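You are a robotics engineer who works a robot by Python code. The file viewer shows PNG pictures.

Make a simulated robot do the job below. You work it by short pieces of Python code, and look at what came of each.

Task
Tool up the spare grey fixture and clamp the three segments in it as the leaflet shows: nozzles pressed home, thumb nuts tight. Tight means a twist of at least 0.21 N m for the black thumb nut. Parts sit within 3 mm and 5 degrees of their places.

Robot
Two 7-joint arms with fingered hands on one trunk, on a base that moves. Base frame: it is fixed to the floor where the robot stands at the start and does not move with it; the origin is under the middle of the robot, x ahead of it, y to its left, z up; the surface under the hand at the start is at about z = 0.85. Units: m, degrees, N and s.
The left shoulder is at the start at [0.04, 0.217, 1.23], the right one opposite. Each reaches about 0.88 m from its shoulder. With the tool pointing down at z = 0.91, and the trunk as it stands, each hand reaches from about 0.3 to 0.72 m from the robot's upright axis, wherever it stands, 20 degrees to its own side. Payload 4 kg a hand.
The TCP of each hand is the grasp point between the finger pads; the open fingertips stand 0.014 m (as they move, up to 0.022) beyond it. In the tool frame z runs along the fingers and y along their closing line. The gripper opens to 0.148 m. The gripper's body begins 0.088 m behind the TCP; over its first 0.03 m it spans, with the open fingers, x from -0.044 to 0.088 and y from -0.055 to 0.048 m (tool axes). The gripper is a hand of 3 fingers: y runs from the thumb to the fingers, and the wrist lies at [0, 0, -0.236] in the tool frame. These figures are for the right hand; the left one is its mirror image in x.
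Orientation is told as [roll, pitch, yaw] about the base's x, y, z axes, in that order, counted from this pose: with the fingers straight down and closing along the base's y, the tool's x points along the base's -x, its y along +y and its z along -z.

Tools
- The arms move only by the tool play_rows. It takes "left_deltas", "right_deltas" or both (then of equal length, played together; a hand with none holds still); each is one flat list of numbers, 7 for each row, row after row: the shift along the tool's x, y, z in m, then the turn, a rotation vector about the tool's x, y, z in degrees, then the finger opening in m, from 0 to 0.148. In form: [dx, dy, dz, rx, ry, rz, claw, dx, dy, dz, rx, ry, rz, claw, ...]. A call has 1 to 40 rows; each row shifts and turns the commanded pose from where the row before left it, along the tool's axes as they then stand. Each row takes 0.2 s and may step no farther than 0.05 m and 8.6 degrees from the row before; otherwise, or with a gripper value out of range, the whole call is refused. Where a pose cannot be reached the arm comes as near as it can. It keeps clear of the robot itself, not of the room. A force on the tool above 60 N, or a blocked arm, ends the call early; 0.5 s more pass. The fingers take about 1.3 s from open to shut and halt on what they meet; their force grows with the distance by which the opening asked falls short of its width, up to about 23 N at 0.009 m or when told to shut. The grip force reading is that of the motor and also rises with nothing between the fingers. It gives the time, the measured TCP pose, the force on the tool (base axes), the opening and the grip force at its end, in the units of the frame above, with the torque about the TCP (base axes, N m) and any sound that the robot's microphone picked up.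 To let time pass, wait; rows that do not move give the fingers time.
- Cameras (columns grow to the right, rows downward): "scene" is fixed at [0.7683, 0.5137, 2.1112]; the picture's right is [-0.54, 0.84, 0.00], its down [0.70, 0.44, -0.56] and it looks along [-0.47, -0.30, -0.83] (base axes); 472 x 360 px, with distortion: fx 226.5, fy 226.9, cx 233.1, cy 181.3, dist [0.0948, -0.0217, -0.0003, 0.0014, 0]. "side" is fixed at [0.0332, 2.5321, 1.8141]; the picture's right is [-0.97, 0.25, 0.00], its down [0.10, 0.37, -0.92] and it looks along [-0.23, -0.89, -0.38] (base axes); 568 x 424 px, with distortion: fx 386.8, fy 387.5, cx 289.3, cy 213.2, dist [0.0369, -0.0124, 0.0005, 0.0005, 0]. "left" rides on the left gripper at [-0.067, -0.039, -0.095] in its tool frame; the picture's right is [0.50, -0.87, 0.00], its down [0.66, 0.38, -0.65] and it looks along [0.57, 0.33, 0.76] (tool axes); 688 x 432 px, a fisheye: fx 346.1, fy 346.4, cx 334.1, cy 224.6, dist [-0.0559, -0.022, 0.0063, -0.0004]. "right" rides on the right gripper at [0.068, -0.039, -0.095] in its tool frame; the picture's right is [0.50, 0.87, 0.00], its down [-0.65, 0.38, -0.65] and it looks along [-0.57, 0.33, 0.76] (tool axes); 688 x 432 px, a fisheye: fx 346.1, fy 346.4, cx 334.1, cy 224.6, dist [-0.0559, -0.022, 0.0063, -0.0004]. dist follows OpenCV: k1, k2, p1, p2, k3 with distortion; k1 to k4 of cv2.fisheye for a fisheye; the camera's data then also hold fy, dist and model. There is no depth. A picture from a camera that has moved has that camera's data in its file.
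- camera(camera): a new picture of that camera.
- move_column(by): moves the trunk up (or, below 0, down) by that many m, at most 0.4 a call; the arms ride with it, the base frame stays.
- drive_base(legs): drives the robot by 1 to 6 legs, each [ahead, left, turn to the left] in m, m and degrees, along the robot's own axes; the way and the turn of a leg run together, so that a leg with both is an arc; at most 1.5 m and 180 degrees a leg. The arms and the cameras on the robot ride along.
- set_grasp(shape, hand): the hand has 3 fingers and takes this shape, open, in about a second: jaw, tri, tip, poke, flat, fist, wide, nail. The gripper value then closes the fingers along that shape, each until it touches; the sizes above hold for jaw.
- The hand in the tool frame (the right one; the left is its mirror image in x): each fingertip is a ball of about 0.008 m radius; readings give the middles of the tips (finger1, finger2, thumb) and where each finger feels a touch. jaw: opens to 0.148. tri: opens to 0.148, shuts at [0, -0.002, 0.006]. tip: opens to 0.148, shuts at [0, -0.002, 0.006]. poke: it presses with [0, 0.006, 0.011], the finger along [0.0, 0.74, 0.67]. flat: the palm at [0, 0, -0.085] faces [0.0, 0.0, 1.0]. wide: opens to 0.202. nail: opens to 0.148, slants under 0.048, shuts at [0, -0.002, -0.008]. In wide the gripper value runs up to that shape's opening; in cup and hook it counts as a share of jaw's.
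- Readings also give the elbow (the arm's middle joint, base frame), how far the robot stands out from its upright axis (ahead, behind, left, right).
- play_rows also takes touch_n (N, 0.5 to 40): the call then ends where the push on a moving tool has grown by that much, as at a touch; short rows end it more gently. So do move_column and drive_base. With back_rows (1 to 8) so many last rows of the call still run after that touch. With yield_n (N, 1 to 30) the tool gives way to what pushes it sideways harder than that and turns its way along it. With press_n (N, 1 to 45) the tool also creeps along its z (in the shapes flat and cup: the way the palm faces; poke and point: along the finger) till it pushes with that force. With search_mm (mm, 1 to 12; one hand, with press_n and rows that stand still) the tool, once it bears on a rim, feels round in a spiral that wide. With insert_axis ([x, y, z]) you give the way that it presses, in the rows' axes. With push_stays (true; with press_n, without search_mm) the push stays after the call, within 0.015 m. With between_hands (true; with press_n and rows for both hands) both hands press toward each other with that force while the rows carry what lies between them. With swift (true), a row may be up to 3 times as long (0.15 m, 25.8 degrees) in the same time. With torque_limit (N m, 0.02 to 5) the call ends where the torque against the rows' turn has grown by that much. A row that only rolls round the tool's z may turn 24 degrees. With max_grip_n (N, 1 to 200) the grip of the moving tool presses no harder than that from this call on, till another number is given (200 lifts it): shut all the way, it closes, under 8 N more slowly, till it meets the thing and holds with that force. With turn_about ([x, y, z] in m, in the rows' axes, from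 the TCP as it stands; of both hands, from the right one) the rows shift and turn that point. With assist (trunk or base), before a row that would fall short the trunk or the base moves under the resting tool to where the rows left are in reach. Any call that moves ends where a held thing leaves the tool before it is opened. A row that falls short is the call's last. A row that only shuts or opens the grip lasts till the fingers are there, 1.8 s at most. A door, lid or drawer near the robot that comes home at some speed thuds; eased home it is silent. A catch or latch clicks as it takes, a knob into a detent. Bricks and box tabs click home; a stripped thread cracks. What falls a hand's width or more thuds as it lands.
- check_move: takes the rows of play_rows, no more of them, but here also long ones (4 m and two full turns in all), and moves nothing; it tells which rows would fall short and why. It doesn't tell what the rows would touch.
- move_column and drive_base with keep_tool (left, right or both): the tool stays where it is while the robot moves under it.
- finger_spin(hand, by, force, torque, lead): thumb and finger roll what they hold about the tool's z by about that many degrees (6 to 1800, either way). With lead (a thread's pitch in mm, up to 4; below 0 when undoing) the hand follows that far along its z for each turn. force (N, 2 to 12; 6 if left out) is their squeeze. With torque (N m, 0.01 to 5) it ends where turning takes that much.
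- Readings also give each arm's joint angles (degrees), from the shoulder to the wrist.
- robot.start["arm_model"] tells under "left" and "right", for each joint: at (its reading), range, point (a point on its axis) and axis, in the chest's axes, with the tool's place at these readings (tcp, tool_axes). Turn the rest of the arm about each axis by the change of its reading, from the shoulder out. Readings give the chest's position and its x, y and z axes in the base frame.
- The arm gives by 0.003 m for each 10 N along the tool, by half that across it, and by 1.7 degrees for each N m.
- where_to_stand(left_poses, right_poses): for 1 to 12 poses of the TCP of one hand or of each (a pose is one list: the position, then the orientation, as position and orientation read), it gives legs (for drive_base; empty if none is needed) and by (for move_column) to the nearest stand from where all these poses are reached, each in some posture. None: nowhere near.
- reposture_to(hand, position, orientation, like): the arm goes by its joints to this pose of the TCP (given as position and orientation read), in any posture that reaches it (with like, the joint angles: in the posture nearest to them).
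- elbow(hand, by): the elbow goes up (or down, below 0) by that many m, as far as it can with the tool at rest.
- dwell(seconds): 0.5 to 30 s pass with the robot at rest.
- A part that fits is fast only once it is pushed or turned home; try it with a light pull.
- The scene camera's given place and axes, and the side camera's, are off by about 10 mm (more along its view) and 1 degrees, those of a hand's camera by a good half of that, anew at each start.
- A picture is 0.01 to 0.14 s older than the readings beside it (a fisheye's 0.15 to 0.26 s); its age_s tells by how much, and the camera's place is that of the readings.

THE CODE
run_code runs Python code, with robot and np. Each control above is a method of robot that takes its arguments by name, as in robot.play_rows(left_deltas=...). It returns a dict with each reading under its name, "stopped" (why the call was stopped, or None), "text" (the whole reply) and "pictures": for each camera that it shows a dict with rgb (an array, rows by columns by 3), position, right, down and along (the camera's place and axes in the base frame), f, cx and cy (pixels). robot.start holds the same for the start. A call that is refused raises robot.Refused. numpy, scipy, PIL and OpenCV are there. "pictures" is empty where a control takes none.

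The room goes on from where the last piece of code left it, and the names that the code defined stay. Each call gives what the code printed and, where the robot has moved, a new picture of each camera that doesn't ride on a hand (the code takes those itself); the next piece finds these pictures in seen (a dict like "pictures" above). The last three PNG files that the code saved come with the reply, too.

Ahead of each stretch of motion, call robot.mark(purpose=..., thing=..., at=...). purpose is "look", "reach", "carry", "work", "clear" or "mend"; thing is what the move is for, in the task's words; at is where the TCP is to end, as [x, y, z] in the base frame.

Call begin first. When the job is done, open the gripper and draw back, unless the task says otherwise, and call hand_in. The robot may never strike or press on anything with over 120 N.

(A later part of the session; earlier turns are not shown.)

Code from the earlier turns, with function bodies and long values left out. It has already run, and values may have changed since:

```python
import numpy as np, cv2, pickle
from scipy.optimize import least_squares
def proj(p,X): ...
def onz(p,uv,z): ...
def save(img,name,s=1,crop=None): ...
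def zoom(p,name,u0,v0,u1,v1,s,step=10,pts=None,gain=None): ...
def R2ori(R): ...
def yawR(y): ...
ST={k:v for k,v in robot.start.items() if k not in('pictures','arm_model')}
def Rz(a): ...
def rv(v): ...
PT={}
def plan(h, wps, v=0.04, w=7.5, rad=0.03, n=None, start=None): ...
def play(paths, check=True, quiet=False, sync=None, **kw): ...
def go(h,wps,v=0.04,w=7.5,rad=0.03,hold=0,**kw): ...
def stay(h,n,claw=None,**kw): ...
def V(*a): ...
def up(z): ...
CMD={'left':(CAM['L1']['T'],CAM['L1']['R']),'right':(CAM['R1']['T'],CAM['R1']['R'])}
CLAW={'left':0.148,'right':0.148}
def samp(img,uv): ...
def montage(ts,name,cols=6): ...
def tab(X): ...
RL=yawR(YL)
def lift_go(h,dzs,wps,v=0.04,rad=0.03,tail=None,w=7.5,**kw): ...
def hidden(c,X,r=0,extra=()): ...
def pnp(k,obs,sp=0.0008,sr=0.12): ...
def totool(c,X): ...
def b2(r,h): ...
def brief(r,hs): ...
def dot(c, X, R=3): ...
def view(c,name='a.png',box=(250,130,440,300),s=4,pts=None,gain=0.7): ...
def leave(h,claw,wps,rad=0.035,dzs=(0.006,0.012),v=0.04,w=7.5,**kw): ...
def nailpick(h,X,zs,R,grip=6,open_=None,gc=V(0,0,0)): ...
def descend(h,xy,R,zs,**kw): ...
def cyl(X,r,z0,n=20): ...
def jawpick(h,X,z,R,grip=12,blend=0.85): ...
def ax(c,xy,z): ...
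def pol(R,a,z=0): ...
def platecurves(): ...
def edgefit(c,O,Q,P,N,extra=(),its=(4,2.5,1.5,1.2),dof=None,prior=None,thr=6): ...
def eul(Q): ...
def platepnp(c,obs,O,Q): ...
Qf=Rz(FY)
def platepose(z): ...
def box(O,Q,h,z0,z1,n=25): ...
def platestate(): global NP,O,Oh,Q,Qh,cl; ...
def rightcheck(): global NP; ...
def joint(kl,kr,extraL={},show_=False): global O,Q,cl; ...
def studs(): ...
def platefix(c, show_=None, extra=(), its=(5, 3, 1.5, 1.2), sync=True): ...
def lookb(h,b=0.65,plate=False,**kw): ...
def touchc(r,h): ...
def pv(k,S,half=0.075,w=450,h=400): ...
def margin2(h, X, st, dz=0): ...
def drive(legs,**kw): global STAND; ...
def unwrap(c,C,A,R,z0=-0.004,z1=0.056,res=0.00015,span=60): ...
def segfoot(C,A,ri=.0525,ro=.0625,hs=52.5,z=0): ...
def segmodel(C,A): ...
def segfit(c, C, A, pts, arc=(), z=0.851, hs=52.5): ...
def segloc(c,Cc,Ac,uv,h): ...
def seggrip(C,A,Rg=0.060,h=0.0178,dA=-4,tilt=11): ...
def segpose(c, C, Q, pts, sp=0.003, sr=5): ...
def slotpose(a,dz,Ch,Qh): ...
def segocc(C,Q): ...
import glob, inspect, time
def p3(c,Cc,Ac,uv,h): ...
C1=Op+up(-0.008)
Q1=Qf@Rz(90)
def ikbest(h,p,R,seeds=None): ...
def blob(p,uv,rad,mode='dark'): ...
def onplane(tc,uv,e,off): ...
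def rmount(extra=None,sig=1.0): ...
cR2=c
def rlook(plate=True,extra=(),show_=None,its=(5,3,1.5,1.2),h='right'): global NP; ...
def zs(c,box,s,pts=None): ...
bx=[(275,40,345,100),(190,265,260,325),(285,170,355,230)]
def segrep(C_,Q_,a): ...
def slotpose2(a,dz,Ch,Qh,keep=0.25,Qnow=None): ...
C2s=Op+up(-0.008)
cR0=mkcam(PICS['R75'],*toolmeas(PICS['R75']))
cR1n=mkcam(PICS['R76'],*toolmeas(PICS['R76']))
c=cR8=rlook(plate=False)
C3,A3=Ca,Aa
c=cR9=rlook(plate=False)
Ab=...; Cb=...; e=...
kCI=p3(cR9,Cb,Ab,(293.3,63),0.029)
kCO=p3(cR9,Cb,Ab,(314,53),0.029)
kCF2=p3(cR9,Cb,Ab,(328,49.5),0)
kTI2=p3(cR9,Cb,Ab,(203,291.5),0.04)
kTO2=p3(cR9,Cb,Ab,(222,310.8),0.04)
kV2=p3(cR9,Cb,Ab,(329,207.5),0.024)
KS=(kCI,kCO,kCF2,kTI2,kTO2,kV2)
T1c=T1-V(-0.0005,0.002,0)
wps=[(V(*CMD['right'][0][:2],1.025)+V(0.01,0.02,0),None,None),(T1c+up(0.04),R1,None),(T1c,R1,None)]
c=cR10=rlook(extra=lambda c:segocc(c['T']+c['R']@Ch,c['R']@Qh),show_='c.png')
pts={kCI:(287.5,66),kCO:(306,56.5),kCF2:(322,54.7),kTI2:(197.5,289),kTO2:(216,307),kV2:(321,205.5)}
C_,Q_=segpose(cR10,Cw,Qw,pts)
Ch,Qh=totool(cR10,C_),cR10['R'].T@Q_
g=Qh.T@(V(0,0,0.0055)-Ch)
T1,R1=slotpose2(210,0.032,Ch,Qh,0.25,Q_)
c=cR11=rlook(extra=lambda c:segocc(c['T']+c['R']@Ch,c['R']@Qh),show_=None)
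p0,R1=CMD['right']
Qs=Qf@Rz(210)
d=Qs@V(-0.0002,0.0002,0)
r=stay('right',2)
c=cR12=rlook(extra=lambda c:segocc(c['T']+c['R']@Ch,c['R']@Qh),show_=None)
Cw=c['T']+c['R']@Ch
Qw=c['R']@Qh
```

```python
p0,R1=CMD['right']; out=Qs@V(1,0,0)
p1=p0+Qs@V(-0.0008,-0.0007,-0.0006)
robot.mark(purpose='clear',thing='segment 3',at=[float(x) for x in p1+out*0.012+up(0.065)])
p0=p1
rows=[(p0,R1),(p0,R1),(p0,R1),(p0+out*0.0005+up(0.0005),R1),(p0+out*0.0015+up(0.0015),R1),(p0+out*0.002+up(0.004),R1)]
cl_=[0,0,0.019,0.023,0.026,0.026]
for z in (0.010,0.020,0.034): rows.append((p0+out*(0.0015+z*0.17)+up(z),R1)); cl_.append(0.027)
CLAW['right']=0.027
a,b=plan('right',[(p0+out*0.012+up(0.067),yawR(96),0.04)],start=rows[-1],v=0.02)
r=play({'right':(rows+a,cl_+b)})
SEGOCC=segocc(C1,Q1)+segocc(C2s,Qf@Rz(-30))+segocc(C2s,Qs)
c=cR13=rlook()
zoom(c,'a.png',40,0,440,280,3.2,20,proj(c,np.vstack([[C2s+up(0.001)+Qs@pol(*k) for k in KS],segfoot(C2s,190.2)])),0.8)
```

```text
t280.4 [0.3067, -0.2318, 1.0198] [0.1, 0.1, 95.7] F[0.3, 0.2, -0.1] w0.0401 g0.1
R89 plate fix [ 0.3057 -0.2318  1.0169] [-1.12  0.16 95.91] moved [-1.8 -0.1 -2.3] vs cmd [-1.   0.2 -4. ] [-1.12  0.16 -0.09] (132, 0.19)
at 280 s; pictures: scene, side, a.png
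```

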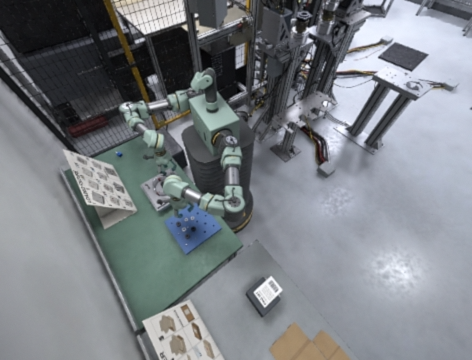

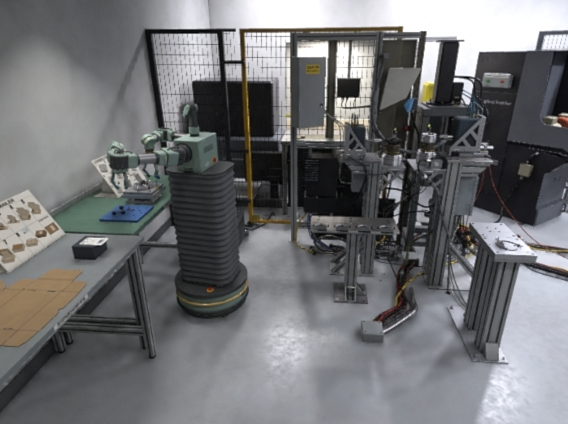

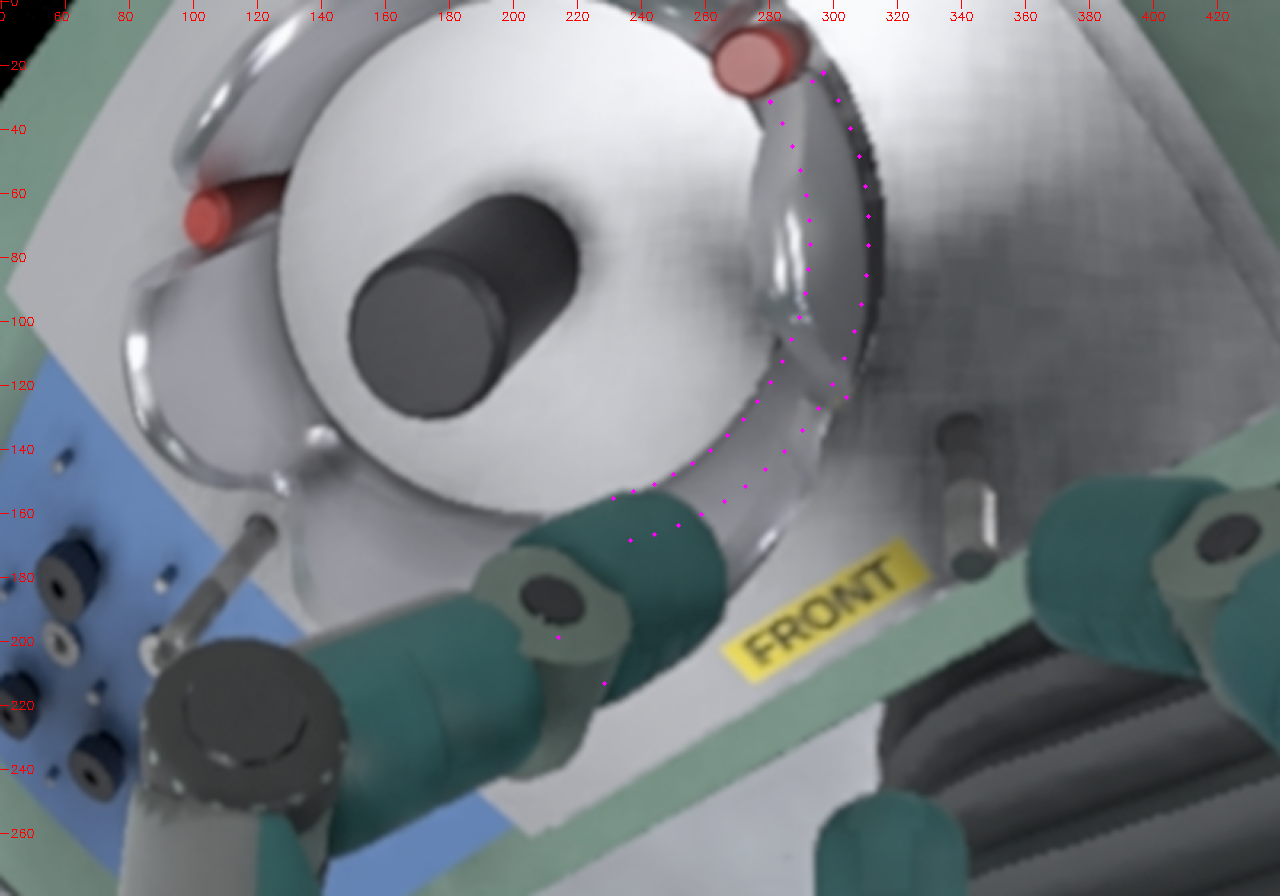

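```python
ims=[zs(cR0,(198,115,258,175),8),zs(cR1n,(582,62,642,122),8),zs(cR8,(42,22,102,82),8),zs(cR2,(530,338,590,398),8),zs(cR0,(140,200,200,260),8),zs(cR0,(260,0,320,60),8)]
montage(ims,'a.png',3)
zoom(cR9,'b.png',0,0,688,432,1.6,50,None,0.8)
```

```text
at 280 s; pictures: a.png, b.png
```

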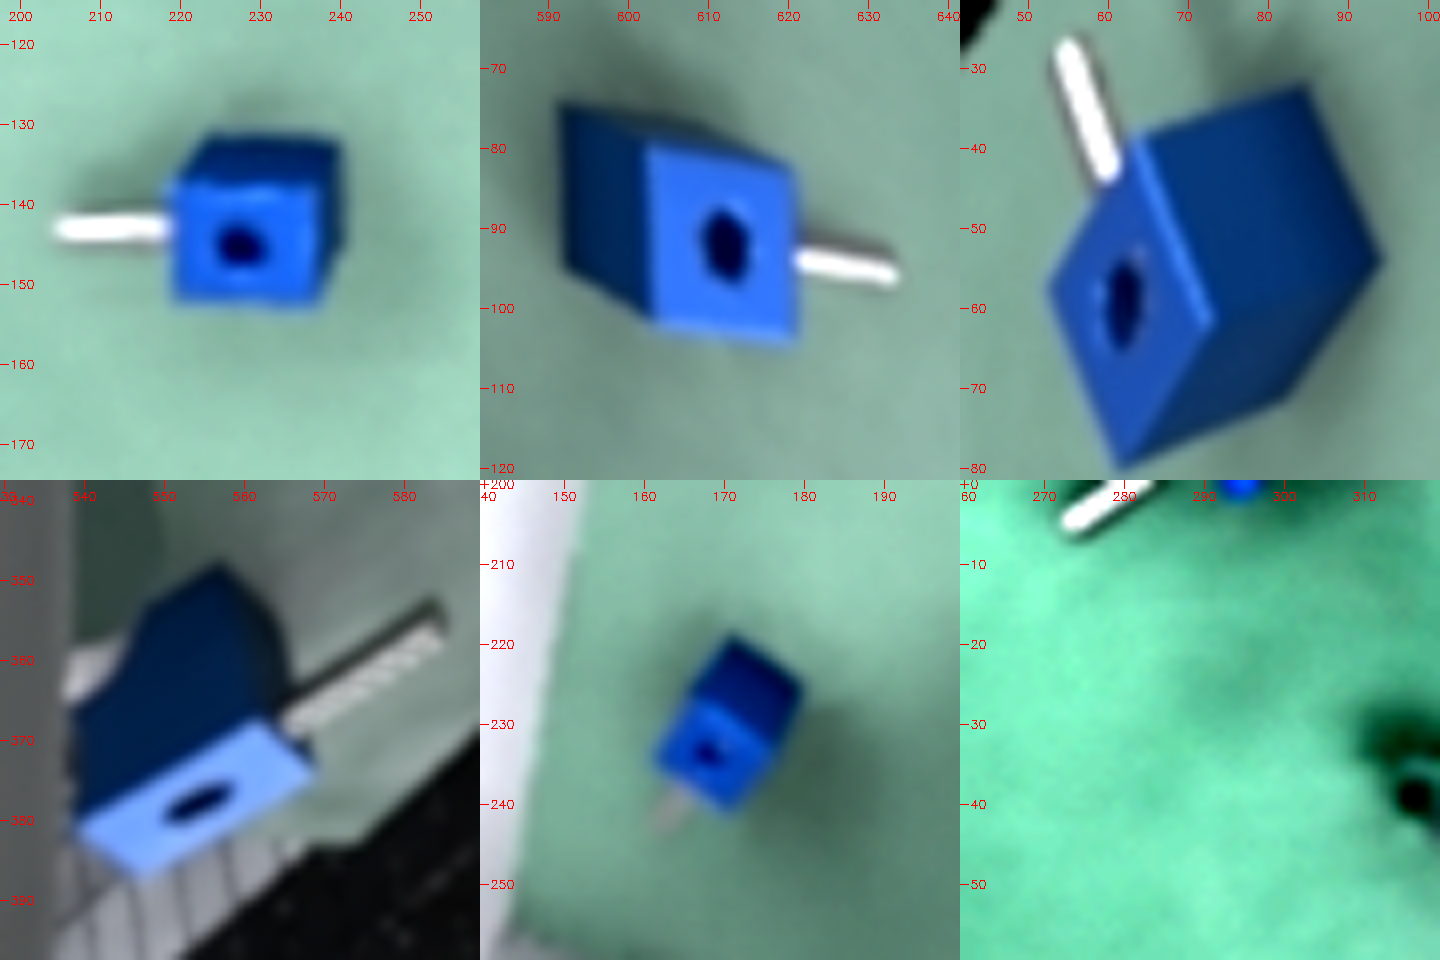

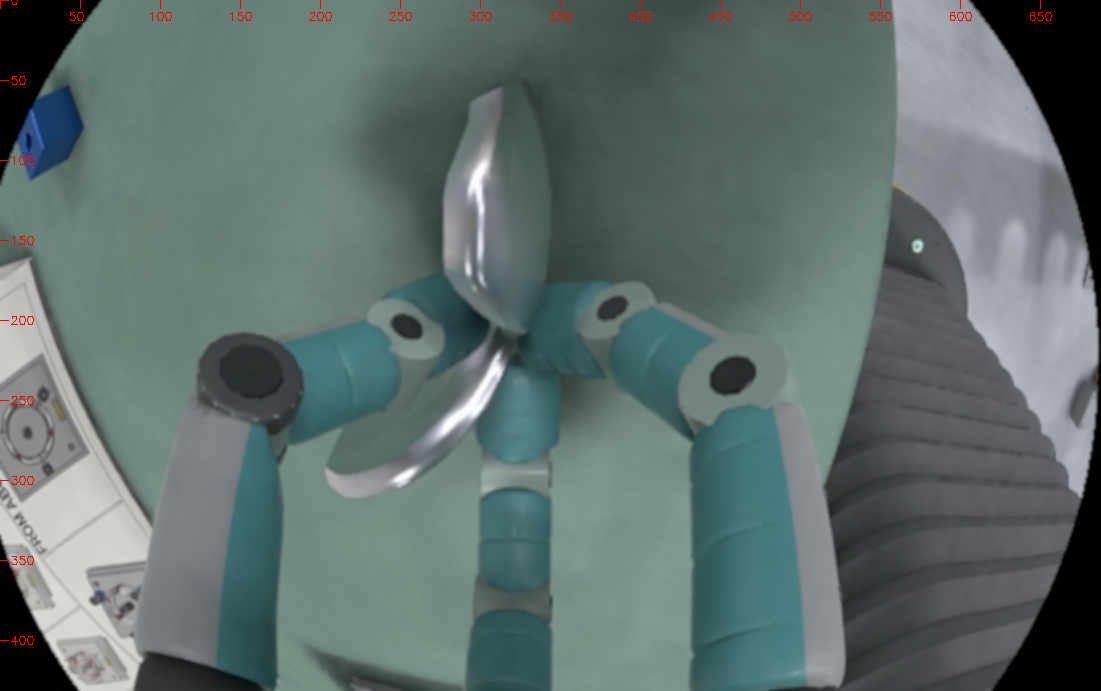

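```python
KO=[(cR0,{(1,-1,1):(218.5,137.5),(1,1,1):(219,152),(-1,1,1):(237.5,153),(-1,-1,1):(237,137.5),(1,-1,0):(224,131.3),(-1,-1,0):(240,132.3),(-1,1,0):(240.5,145),'n':(204.3,143),'h':(227.5,145.3)}),
(cR1n,{(-1,1,1):(602,79.5),(1,1,1):(621,82.5),(1,-1,1):(621.5,104.5),(-1,-1,1):(603,102),(-1,1,0):(591,74),(-1,-1,0):(592,95),'n':(633.8,95.7),'h':(612.2,92.3)}),
(cR8,{(1,-1,1):(63,38),(-1,-1,1):(73.5,62),(-1,1,1):(61.5,80.5),(1,1,1):(52,57.5),(1,-1,0):(85,32),(-1,-1,0):(94.5,54.5),(-1,1,0):(82,71.5),'n':(55,26),'h':(62,59.5)})]
def kpt(k,d):
    L,W,H,nx,nz,hx=d
    return V(nx,0,nz) if k=='n' else V(hx,0,H) if k=='h' else V(k[0]*L/2,k[1]*W/2,k[2]*H)
def f(x):
    e=[]
    for i,(cc,o) in enumerate(KO):
        P=V(*x[:3])+x[10+3*i:13+3*i]
        e+=[(proj(cc,P+Rz(x[3])@kpt(k,x[4:10]))-uv)/0.4 for k,uv in o.items()]
    return np.r_[np.ravel(e),x[10:]/0.0015]
s=least_squares(f,np.r_[0.32,-0.70,0.851,-88,0.025,0.025,0.025,0.033,0.02,0,np.zeros(9)],x_scale=[1e-3]*3+[1]+[1e-3]*15)
print(s.x[:4].round(4),(s.x[4:]*1000).round(1),np.abs(s.fun).max(),(np.sqrt(np.diag(np.linalg.inv(s.jac.T@s.jac)))[:10]*1000).round(1))
KD=s.x[4:10].copy(); K2=V(*s.x[:3]); KA2=s.x[3]
def kfit(obs,P,A,z=0.851):
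    f=lambda x:np.ravel([proj(cc,V(x[0],x[1],z)+Rz(x[2])@kpt(k,KD))-uv for cc,o in obs for k,uv in o.items()])
    s=least_squares(f,[P[0],P[1],A],x_scale=[1e-3,1e-3,1]); print(s.x.round(4),s.fun.round(1)); return V(s.x[0],s.x[1],z),s.x[2]
K3,KA3=kfit([(cR2,{(-1,1,1):(538.5,381),(1,1,1):(561.5,367),(1,-1,1):(569,374),(-1,-1,1):(547,387.5),'h':(554.3,378),'n':(584.5,354.5),(1,1,0):(556.5,348)}),(cR0,{'n':(272.5,6)})],V(0.1,-0.63,0),-45)
K1,KA1=kfit([(cR0,{(1,-1,1):(160.7,234.5),(1,1,1):(170.7,241.5),(-1,1,1):(176.5,233),(-1,-1,1):(166.5,226),(-1,-1,0):(171,218.7),(-1,1,0):(180.3,225.5),'h':(168,233.5),'n':(161.7,243.5)})],V(0.5,-0.8,0),-30)
print(tab(K3),tab(K2),tab(K1))
```

```text
[  0.3196  -0.7011   0.8517 -86.7226] [25.7 21.7 23.1 37.2 18.8  0.1 -0.2 -0.  -0.5  0.1 -0.5  1.4  0.1  0.5
 -0.9] 3.159269923335586 [1.200e+00 1.200e+00 1.900e+00 3.051e+02 3.000e-01 2.000e-01 3.000e-01
 5.000e-01 5.000e-01 3.000e-01]
[  0.0958  -0.6369 -43.5756] [-0.3  0.5 -0.3  0.7 -0.1 -0.  -0.  -0.4 -0.3 -0.2  0.8 -1.3 -0.  -0.1
 -0.2 -0.7]
[  0.5044  -0.8141 -34.6501] [ 0.2  0.1 -0.1 -0.4 -0.2  0.5 -0.1  0.7 -0.3 -0.5  0.1 -0.7  0.5  0.6
 -0.1 -0.3]
[ 0.3049 -0.5673  0.851 ] [ 0.5372 -0.5523  0.8517] [ 0.7493 -0.5964  0.851 ]
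at 280 s; pictures: none, as the robot has not moved
```

```python
print(ST['robot x, y, heading'],[ (k,ST[k]) for k in ST if 'stands' in k or 'trunk' in k])
def kgrip(K,A,c=0.006,hz=0.0215): return K+pol(-c,A,hz),yawR(A-90)
def kplace(s,a,dz=0): return V(PT[s][0],PT[s][1],0.9365+dz),a+180
tg={'k1':('right',kgrip(K1,KA1)[0]),'k2':('right',kgrip(K2,KA2)[0]),'Rs1':('right',V(*PT['s1'][:2],0.96)),'Rs2':('right',V(*PT['s2'][:2],0.96)),'N1':('left',PT['N1']),'N3':('left',PT['N3']),'wA':('left',PT['wA']),'Ls2':('left',V(*PT['s2'][:2],0.97)),'Ls3':('left',V(*PT['s3'][:2],1.0))}
t0=time.time()
for st in ((0.015,-0.25,25),(0.015,-0.30,20),(0.015,-0.30,28),(0.015,-0.36,15),(0.015,-0.42,10)):
    for dz in (0,-0.08):
        print(st,dz,{k:margin2(h,X,st,dz) for k,(h,X) in tg.items()})
print(time.time()-t0)
def P6(T,R): return [float(x) for x in np.r_[T,R2ori(R)]]
print(robot.where_to_stand(right_poses=[P6(*kgrip(K1,KA1)),P6(V(*PT['s2'][:2],0.96),yawR(40))])['text'])
print(robot.where_to_stand(right_poses=[P6(*kgrip(K1,KA1)),P6(V(*PT['s2'][:2],0.96),yawR(40))],left_poses=[P6(PT['N1'],RL),P6(PT['wA'],RL),P6(V(*PT['s2'][:2],0.97),RL),P6(V(*PT['s3'][:2],0.97),RL)])['text'])
```

```text
[-0.0201, -0.0909, -28.9] [('trunk travel left (down, up)', [-0.391, 0.114]), ('stands out', [0.48, 0.276, 0.617, 0.305])]
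(0.015, -0.25, 25) 0 {'k1': 47, 'k2': 29, 'Rs1': 41, 'Rs2': 30, 'N1': -16, 'N3': 4, 'wA': -5, 'Ls2': -8, 'Ls3': 11}
(0.015, -0.25, 25) -0.08 {'k1': 47, 'k2': 26, 'Rs1': 42, 'Rs2': 30, 'N1': -13, 'N3': 9, 'wA': 7, 'Ls2': -9, 'Ls3': 12}
(0.015, -0.3, 20) 0 {'k1': 52, 'k2': 26, 'Rs1': 38, 'Rs2': 42, 'N1': -18, 'N3': 11, 'wA': -6, 'Ls2': 3, 'Ls3': 23}
(0.015, -0.3, 20) -0.08 {'k1': 46, 'k2': 23, 'Rs1': 38, 'Rs2': 43, 'N1': -15, 'N3': 18, 'wA': -2, 'Ls2': 2, 'Ls3': 23}
(0.015, -0.3, 28) 0 {'k1': 57, 'k2': 24, 'Rs1': 46, 'Rs2': 35, 'N1': -32, 'N3': -14, 'wA': -20, 'Ls2': -8, 'Ls3': 15}
(0.015, -0.3, 28) -0.08 {'k1': 53, 'k2': 21, 'Rs1': 49, 'Rs2': 35, 'N1': -28, 'N3': -10, 'wA': -15, 'Ls2': -2, 'Ls3': 15}
(0.015, -0.36, 15) 0 {'k1': 52, 'k2': 26, 'Rs1': 21, 'Rs2': 44, 'N1': -24, 'N3': -3, 'wA': -10, 'Ls2': 16, 'Ls3': 36}
(0.015, -0.36, 15) -0.08 {'k1': 46, 'k2': 22, 'Rs1': 21, 'Rs2': 44, 'N1': -20, 'N3': 12, 'wA': -6, 'Ls2': 16, 'Ls3': 36}
(0.015, -0.42, 10) 0 {'k1': 50, 'k2': 28, 'Rs1': -4, 'Rs2': 26, 'N1': -31, 'N3': -8, 'wA': -16, 'Ls2': 29, 'Ls3': 35}
(0.015, -0.42, 10) -0.08 {'k1': 47, 'k2': 25, 'Rs1': -5, 'Rs2': 26, 'N1': -27, 'N3': -5, 'wA': -12, 'Ls2': 28, 'Ls3': 38}
23.76382827758789
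legs: [[0.075, -0.225, 0.0], [0.0, 0.0, 60.0]]
by: -0.2
legs: [[0.15, -0.225, 0.0], [0.0, 0.0, 15.0]]
by: -0.3
at 280 s; pictures: scene, side
```

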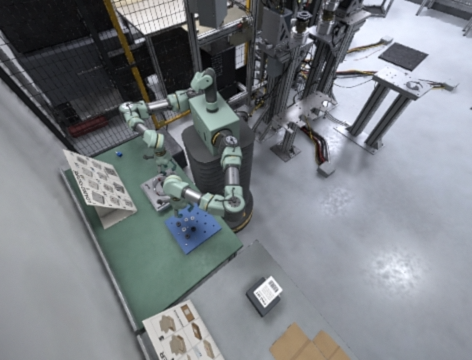

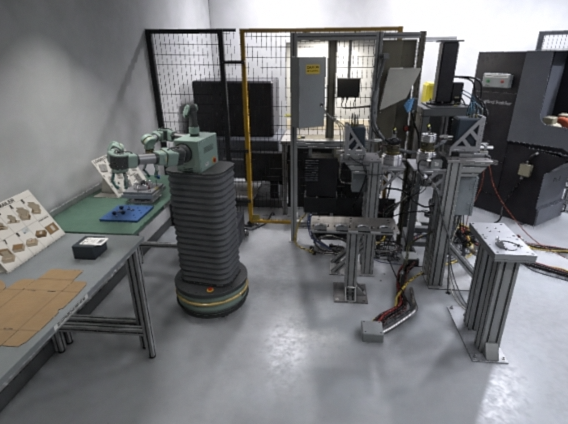

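```python
tg2={k:tg[k] for k in ('k1','Rs1','Rs2','N1','Ls2','Ls3')}
for st in ((0.015,-0.22,12),(0.015,-0.26,10),(0.015,-0.26,3),(0.015,-0.30,5),(0.015,-0.30,-3),(0.015,-0.34,-3),(0.015,-0.34,-10)):
    for dz in (0,-0.1):
        print(st,dz,{k:margin2(h,X,st,dz) for k,(h,X) in tg2.items()})
```

```text
(0.015, -0.22, 12) 0 {'k1': 27, 'Rs1': 40, 'Rs2': 37, 'N1': 34, 'Ls2': 5, 'Ls3': 20}
(0.015, -0.22, 12) -0.1 {'k1': 36, 'Rs1': 40, 'Rs2': 38, 'N1': 36, 'Ls2': 5, 'Ls3': 20}
(0.015, -0.26, 10) 0 {'k1': 35, 'Rs1': 31, 'Rs2': 45, 'N1': 34, 'Ls2': 13, 'Ls3': 28}
(0.015, -0.26, 10) -0.1 {'k1': 42, 'Rs1': 31, 'Rs2': 46, 'N1': 39, 'Ls2': 13, 'Ls3': 28}
(0.015, -0.26, 3) 0 {'k1': 17, 'Rs1': 22, 'Rs2': 43, 'N1': 48, 'Ls2': 23, 'Ls3': 29}
(0.015, -0.26, 3) -0.1 {'k1': 30, 'Rs1': 22, 'Rs2': 43, 'N1': 47, 'Ls2': 22, 'Ls3': 32}
(0.015, -0.3, 5) 0 {'k1': 33, 'Rs1': 18, 'Rs2': 40, 'N1': 34, 'Ls2': 25, 'Ls3': 29}
(0.015, -0.3, 5) -0.1 {'k1': 41, 'Rs1': 18, 'Rs2': 40, 'N1': 40, 'Ls2': 24, 'Ls3': 33}
(0.015, -0.3, -3) 0 {'k1': -2, 'Rs1': 7, 'Rs2': 29, 'N1': 48, 'Ls2': 36, 'Ls3': 22}
(0.015, -0.3, -3) -0.1 {'k1': 20, 'Rs1': 6, 'Rs2': 29, 'N1': 47, 'Ls2': 35, 'Ls3': 26}
(0.015, -0.34, -3) 0 {'k1': 11, 'Rs1': -2, 'Rs2': 22, 'N1': 39, 'Ls2': 40, 'Ls3': 21}
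(0.015, -0.34, -3) -0.1 {'k1': 27, 'Rs1': -3, 'Rs2': 22, 'N1': 44, 'Ls2': 40, 'Ls3': 25}
(0.015, -0.34, -10) 0 {'k1': -10, 'Rs1': -4, 'Rs2': 12, 'N1': 49, 'Ls2': 47, 'Ls3': 15}
(0.015, -0.34, -10) -0.1 {'k1': -5, 'Rs1': -5, 'Rs2': 12, 'N1': 46, 'Ls2': 49, 'Ls3': 19}
at 280 s; pictures: none, as the robot has not moved
```

```python
T,R=kgrip(K3,KA3,0.006,0.022); Th=T+up(0.05)
print(T,R2ori(R),ikbest('right',Th,R))
robot.mark(purpose='reach',thing='blue clamp 1',at=[float(x) for x in T])
p0=CMD['right'][0]; Tu=T+up(0.10)
r=go('right',[(0.5*(p0+Tu)+up(0.015)+V(0.01,-0.01,0),yawR(161),0.046),(Tu,R,0.046),(Th,R,0.046)],w=8.3,rad=0.03)
print(r['right_joint angles'])
c=cK=rlook(plate=False)
def kwire(K,A,Q=None):
    Q=Rz(A) if Q is None else Q
    return np.array([K+Q@kpt((i,j,k),KD) for i in(-1,1) for j in(-1,1) for k in(0,1)]+[K+Q@kpt('n',KD),K+Q@kpt('h',KD)])
zoom(c,'a.png',240,60,400,200,7,10,proj(c,kwire(K3,KA3)),0.8)
zoom(c,'b.png',0,0,688,432,1.5,50,None,0.8)
```

```text
[ 0.09150196 -0.6327667   0.873     ] [   0.            0.         -133.57561283] [(18, array([ 104.,   79., -119.,  118., -121.,   90., -154.]), array([-0.18, -0.65,  1.23]))]
t285.4 [0.0923, -0.6322, 0.9225] [0.2, 0.4, -133.5] F[0.9, -0.2, 0.0] w0.0456 g0.1
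[104.7, 79.3, -121.1, 118.5, -121.4, 87.6, -151.8]
R90 [ 0.0926 -0.6329  0.9217] vs cmd [ 1.1 -0.2 -1.3]
at 285 s; pictures: scene, side, a.png, b.png
```

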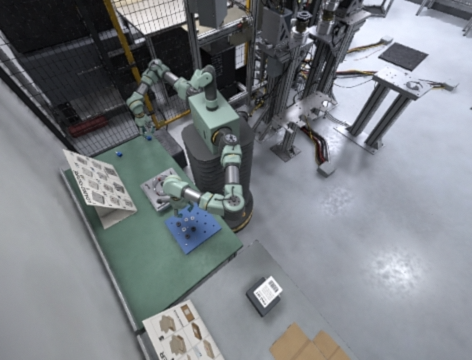

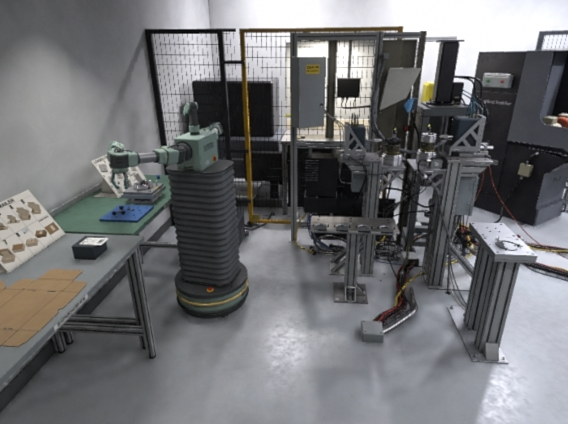

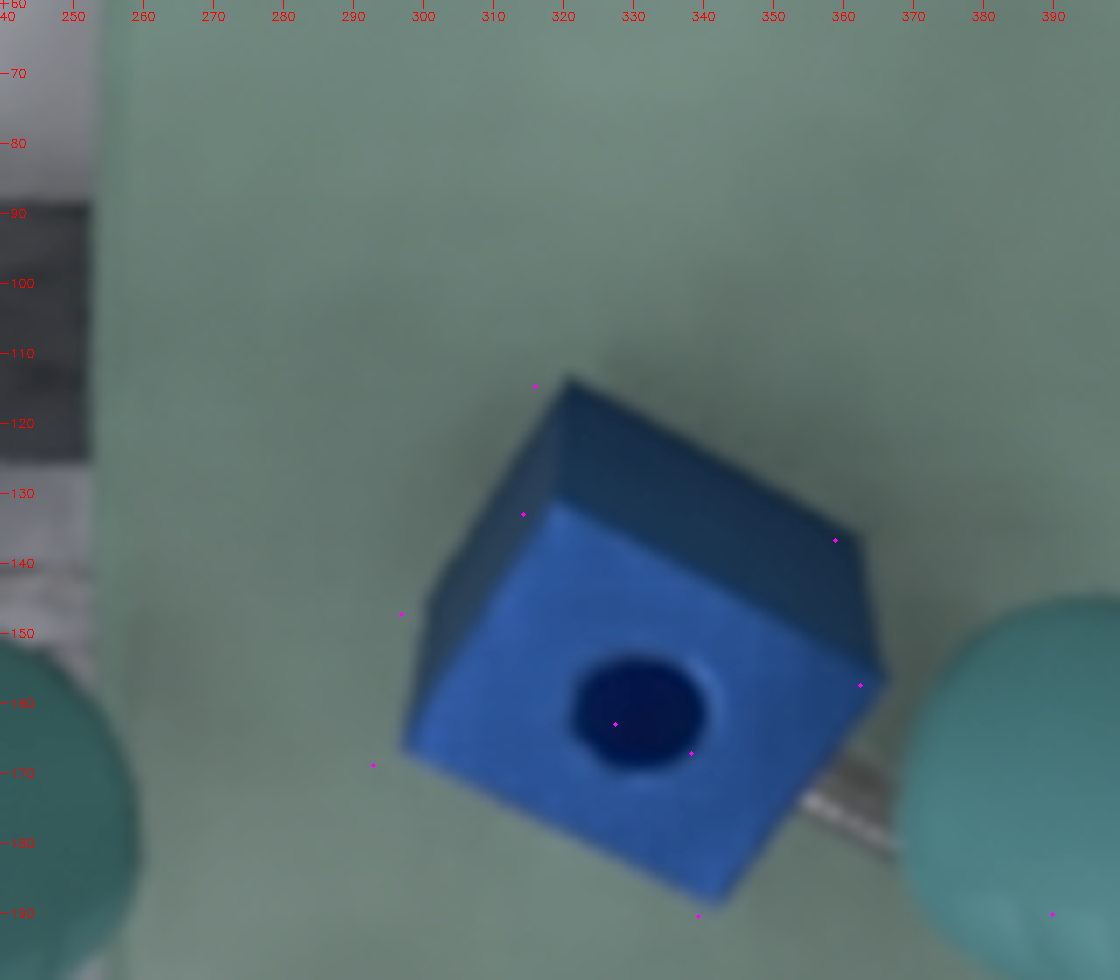

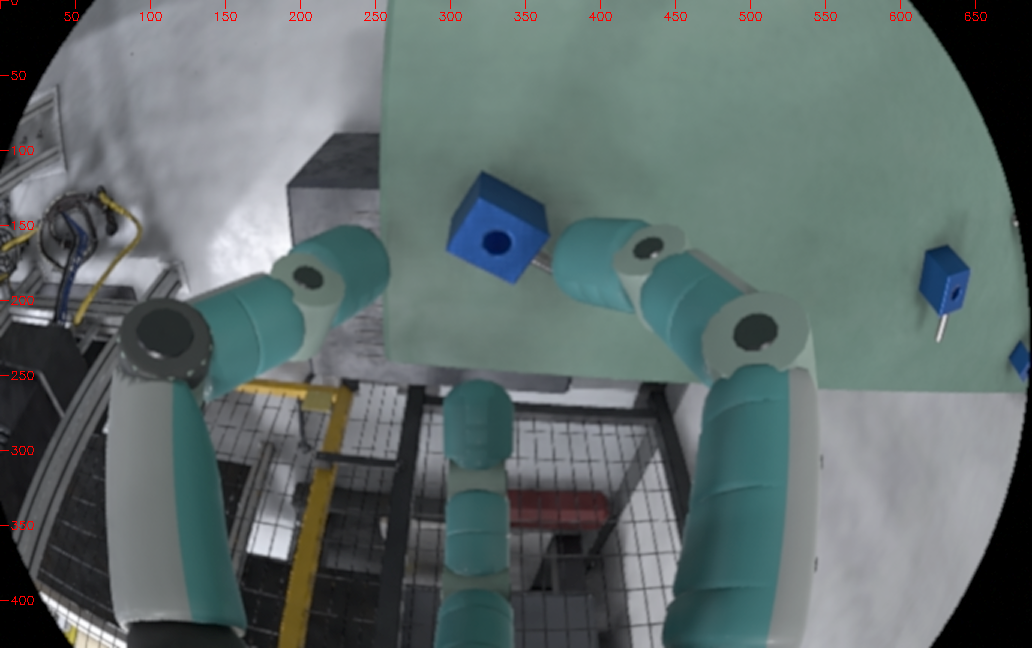

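```python
def isblue(px): return (px[...,2]>1.25*px[...,1])&(px[...,2]>1.6*px[...,0])
KHR=0.0043
def kedges(c,K,Q,d=None):
    L,W,H=(KD if d is None else d)[:3]; o=Q.T@(c['position']-K)
    vis={('x',1):o[0]>L/2,('x',-1):o[0]<-L/2,('y',1):o[1]>W/2,('y',-1):o[1]<-W/2,('z',1):True,('z',0):False}
    P=[];Tn=[]; t=np.linspace(-0.42,0.42,16)
    for j in(-1,1):
        for k in(0,1):
            if vis['y',j] or vis['z',k]: P+=[(x,j/2,k) for x in t]; Tn+=[(1,0,0)]*len(t)
            if vis['x',j] or vis['z',k]: P+=[(j/2,y,k) for y in t]; Tn+=[(0,1,0)]*len(t)
        for i in(-1,1):
            if vis['x',i]!=vis['y',j]: P+=[(i/2,j/2,z+0.5) for z in t[::2]]; Tn+=[(0,0,1)]*len(t[::2])
    return np.array(P,float),np.array(Tn,float)
def clampfit(c,K,Q,dof=(1,1,1,1,1,1),its=(7,4,2,1.5),size=False,sp=0.003,sr=4,name=None):
    img=cv2.GaussianBlur(c['rgb'].astype(np.float32),(0,0),0.5); d=KD[:3].copy(); K=np.array(K,float); piv=V(0,0,KD[2]); K0=K+Q@piv; Q0=Q.copy(); x=np.zeros(10); m=np.r_[dof,[1.0*size]*3,1]
    an=np.linspace(0,2*np.pi,28,endpoint=False); E=np.c_[np.cos(an),np.sin(an),0*an]
    def world(x,U,hole):
        x=x*m; dd=d+x[6:9]; Qx=rv(x[3:6])@Q0; Pm=np.where(hole[:,None],U*(KHR+x[9]),(U-[0,0,1])*dd); return K0+x[:3]+Pm@Qx.T,Qx
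    for win in its:
        U,Tn=kedges(c,K,Q); hole=np.r_[np.zeros(len(U),bool),np.ones(len(E),bool)]; U=np.vstack([U,E]); Tn=np.vstack([Tn,np.cross([0,0,1],E)])
        Wd,Qx=world(x,U,hole); uv=proj(c,Wd); tg_=proj(c,Wd+1e-4*Tn@Qx.T)-uv; tg_/=np.linalg.norm(tg_,axis=1)[:,None]; nn=np.c_[-tg_[:,1],tg_[:,0]]
        s=np.arange(-win,win+.01,.1); S=uv[:,None]+s[None,:,None]*nn[:,None]
        A_=samp(img,S+0.8*nn[:,None]); B_=samp(img,S-0.8*nn[:,None]); g=np.linalg.norm(A_-B_,axis=-1)
        A2_=samp(img,S+2.5*nn[:,None]); B2_=samp(img,S-2.5*nn[:,None]); teal=lambda p:(p[...,1]>1.33*p[...,0])&(p[...,2]>1.25*p[...,0])&~isblue(p)
        j=g.argmax(1); ii=np.arange(len(j)); ok=(g.max(1)>5)&(j>0)&(j<len(s)-1)&(isblue(A2_[ii,j])|isblue(B2_[ii,j]))
        inner=np.array([hidden(c,w_-0*up(1),0,()) for w_ in Wd]) if False else np.zeros(len(j),bool)
        ok&=~(teal(A2_[ii,j])|teal(B2_[ii,j]))
        tgt=(uv+s[j][:,None]*nn)[ok]; n2=nn[ok]; U2=U[ok]; h2=hole[ok]
        def f(x): return np.r_[((proj(c,world(x,U2,h2)[0])-tgt)*n2).sum(1),0.35*x[:3]/sp,0.35*x[3:6]/np.radians(sr),0.35*x[6:]/0.001]
        r=least_squares(f,x,loss='cauchy',f_scale=0.4,x_scale=[1e-3]*3+[1e-2]*3+[1e-3]*4); x=r.x*m
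        Q=rv(x[3:6])@Q0; K=K0+x[:3]-Q@V(0,0,d[2]+x[8])
    print('clamp n',ok.sum(),'med %.2f'%np.median(np.abs(r.fun[:-10])),'dims',((d+x[6:9])*1000).round(1),'hole d %.1f'%((KHR+x[9])*2000),'shift',(x[:3]*1000).round(1),'rot',np.degrees(x[3:6]).round(1))
    if name:
        u,v=proj(c,K+Q@piv/2).astype(int); zoom(c,name,max(u-70,0),max(v-65,0),u+70,v+65,7,10,proj(c,world(x,U,hole)[0][ok]),0.7)
    return K,Q
Ka,Qa=clampfit(cK,K3,Rz(KA3),dof=(1,1,0,0,0,1),size=True,name='a.png'); print(Ka,eul(Qa))
Kb,Qb=clampfit(cK,Ka,Qa); print(Kb,eul(Qb))
print('box foot',tab(onz(cK,(224,89),0)),tab(onz(cK,(252,89),0)))
for z in (0.2,0.25,0.3,0.35): print(z,tab(onz(cK,(191,124),z)))
```

```text
clamp n 138 med 0.11 dims [25.7 21.7 23.5] hole d 9.0 shift [1.9 0.3 0. ] rot [ 0.  -0.  -1.5]
[ 0.09778804 -0.63664353  0.85059661] [  0.     0.   -45.03]
clamp n 138 med 0.10 dims [25.7 21.7 23.1] hole d 9.0 shift [-0.1  0.1  0.4] rot [ 0.  -0.7  0.1]
[ 0.09800581 -0.63658335  0.8510268 ] [  0.51  -0.49 -44.97]
box foot [-0.0016 -0.8132  0.    ] [ 0.0898 -0.8124  0.    ]
0.2 [-0.0415 -0.8489  0.2   ]
0.25 [-0.0207 -0.8268  0.25  ]
0.3 [ 1.000e-04 -8.046e-01  3.000e-01]
0.35 [ 0.0209 -0.7824  0.35  ]
at 285 s; pictures: a.png
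```

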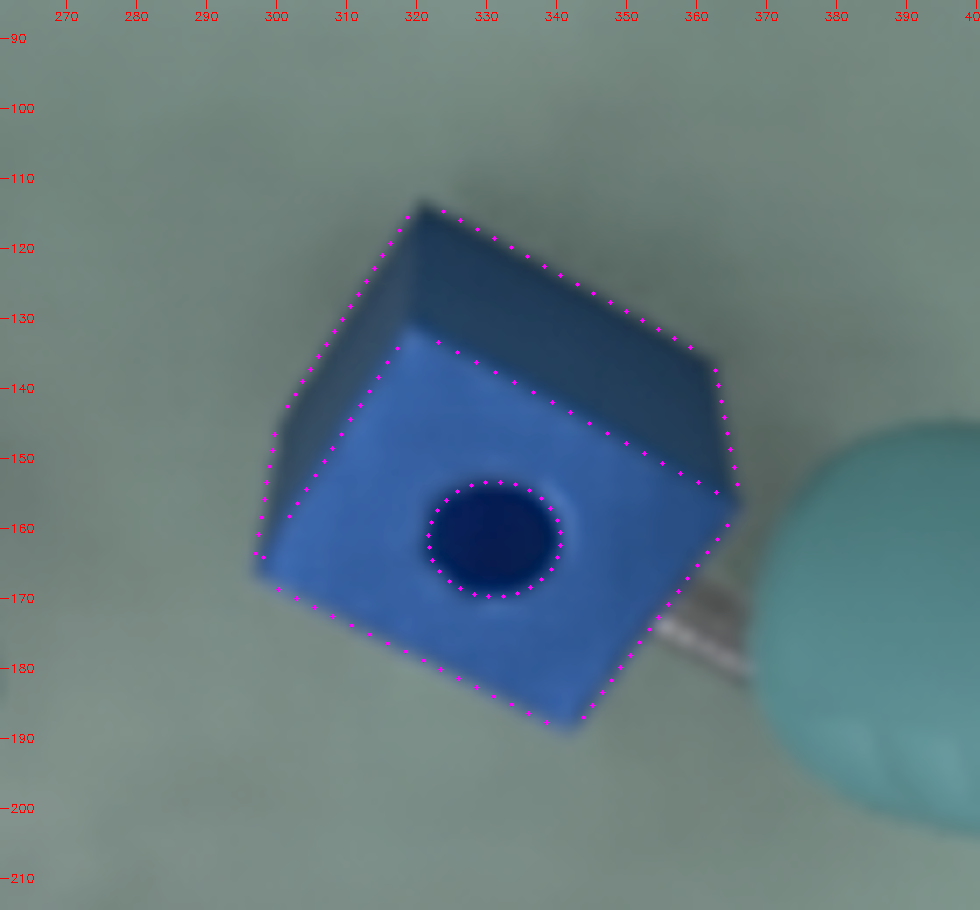

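```python
KD[:3]=[0.026,0.022,0.0238]; KD[5]=0; KHR=0.00455; ZT=0.8495
Ka,Qa=clampfit(cK,V(Ka[0],Ka[1],ZT),Qa,dof=(1,1,0,0,0,1)); print(Ka,eul(Qa))
T,R=kgrip(Ka,eul(Qa)[2],0.006,0.0225)
def kpick(c,T,R,grip=12):
    p0=CMD['right'][0]; CMD['right']=(p0+0.7*(c['T']-p0),CMD['right'][1]); dz=CMD['right'][0][2]-T[2]
    rows=[(T+up(d*dz),R) for d in (0.88,0.64,0.38,0.16,0.04,0,0,0,0)]
    return play({'right':(rows,[0.046]*5+[0.042,0.034,0,0])},max_grip_n=grip)
r=kpick(cK,T,R); print(r['right_fingertips'])
c=cK2=rlook(plate=False)
Kb,Qb=clampfit(c,Ka,Qa,its=(10,6,3,1.5),name='a.png'); print(Kb,eul(Qb),(totool(c,Kb)*1000).round(1))
```

```text
clamp n 138 med 0.19 dims [26.  22.  23.8] hole d 9.0 shift [-0.1 -0.5 -0. ] rot [ 0.  0. -0.]
[ 0.09764369 -0.63711228  0.8495    ] [  0.     0.   -45.04]
t288.9 [0.0919, -0.6337, 0.8703] [0.0, 0.3, -134.9] F[-0.16, -0.02, 0.21] w0.0184 g11.9 | right_touch: [[0.011, 0.0088, 0.0057], [-0.011, 0.0095, 0.0048], [-0.0003, -0.0061, 0.0051]]
[[0.0156, 0.0083, 0.0049], [-0.0171, 0.0094, 0.0052], [-0.0002, -0.012, 0.0047]]
R91 [ 0.0924 -0.6335  0.8703] vs cmd [-1.1 -0.7 -1.7]
clamp n 92 med 0.15 dims [26.  22.  23.8] hole d 9.1 shift [-1.6 -3.  -0. ] rot [ 0.8 -0.2  1.2]
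[ 0.09614984 -0.63982128  0.84946138] [  0.71   0.43 -43.8 ] [-1.9  7.1 20.9]
at 289 s; pictures: scene, side, a.png
```

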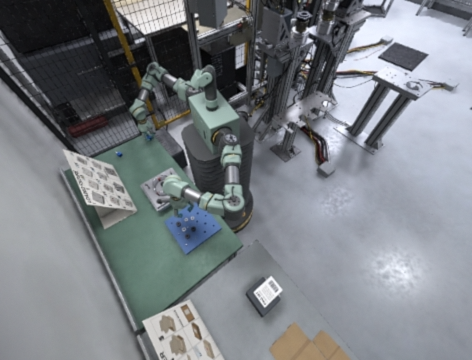

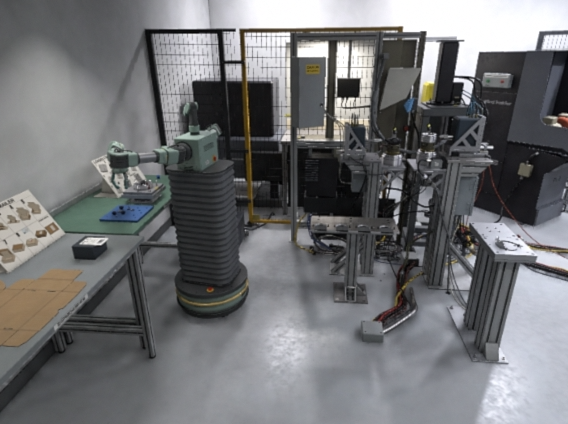

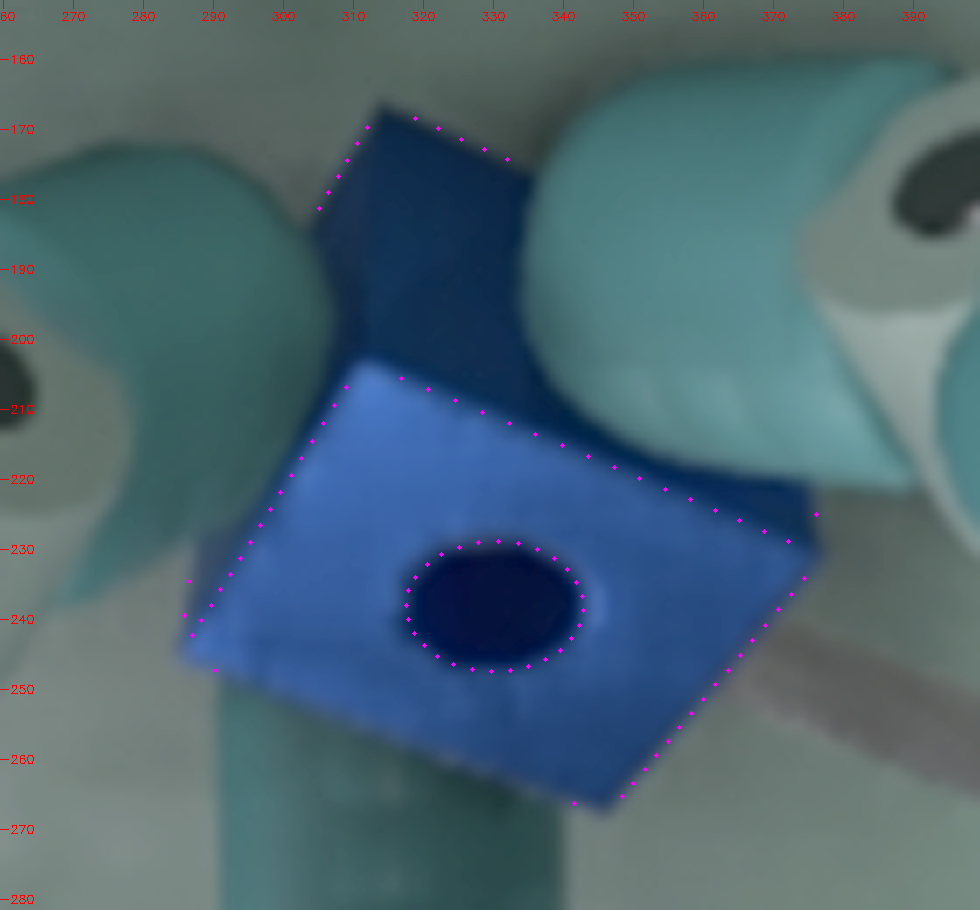

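```python
s_=inspect.getsource(clampfit).replace("ok&=~(teal(A2_[ii,j])|teal(B2_[ii,j]))","ok&=~(teal(A2_[ii,j])|teal(B2_[ii,j]))|(U[:,2]>0.99)")
exec(s_)
Kb,Qb=clampfit(cK2,Kb,Qb,its=(3,1.5)); Kh,Qk=totool(cK2,Kb),cK2['R'].T@Qb; print(Kh*1000,eul(Qb))
SA={'s1':70.2,'s2':-49.8,'s3':190.2}
def kpose(s,zb,Kh,Qk,S=None):
    S=PT[s] if S is None else S; R=Rz(SA[s]+180)@Qk.T; return V(S[0],S[1],zb)-R@Kh,R
Qk0=cK2['R'].T@Rz(eul(Qb)[2])
T1,R1=kpose('s3',0.986,Kh,Qk0); print(T1,R2ori(R1))
robot.mark(purpose='carry',thing='blue clamp 1',at=[float(x) for x in T1-up(0.0495)])
p0=CMD['right'][0]
wps=[(p0+V(0.02,0.035,0.155),None,None),(T1+up(0.022),R1,None),(T1,R1,None)]
r=lift_go('right',[0.004,0.01],wps,v=0.04,rad=[0.06,0.015]); print(r['right_joint angles'])
def kocc(c): 
    K=c['T']+c['R']@Kh; Q=c['R']@Qk; return [(K+up(0.008),K+up(0.018),0.019),(K+Q@V(0,0,0.019),K+Q@V(0.037,0,0.019),0.005)]
c=cK3=rlook(extra=kocc,show_='b.png')
Kb,Qb=clampfit(c,c['T']+c['R']@Kh,c['R']@Qk,name='a.png'); print((Kb-PT['s3'])*1000,eul(Qb))
```

```text
clamp n 106 med 0.17 dims [26.  22.  23.8] hole d 9.1 shift [-0.   0.   0.1] rot [-0.2  0.1 -0.2]
[-1.9428152   7.13285429 20.79317998] [  0.52   0.38 -43.97]
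[ 0.288408   -0.23307968  1.00680476] [-8.70007482e-03  3.19009391e-01 -8.07119593e+01]
t293.8 [0.2862, -0.2347, 1.0068] [0.1, 0.2, -80.7] F[0.4, -0.2, -0.9] w0.0179 g12.3 | right_touch: [[0.0097, 0.0088, 0.0051], [-0.013, 0.0088, 0.0052], [-0.0005, -0.0047, 0.0039]]
[104.5, 9.5, -102.0, 120.9, -108.6, 88.6, -135.3]
R92 plate fix [ 0.2862 -0.2307  1.007 ] [-2.000e-01 -8.000e-02 -8.083e+01] moved [-0.9  3.5  0.7] vs cmd [-2.2  2.4  0.2] [-0.19 -0.4  -0.12] (185, 0.1)
clamp n 108 med 0.21 dims [26.  22.  23.8] hole d 8.9 shift [ 1.4 -0.   0.1] rot [-0.9  1.3 -1.2]
[-1.42783399  1.83550177  7.08056812] [-0.53  2.01  8.89]
at 294 s; pictures: scene, side, b.png, a.png
```

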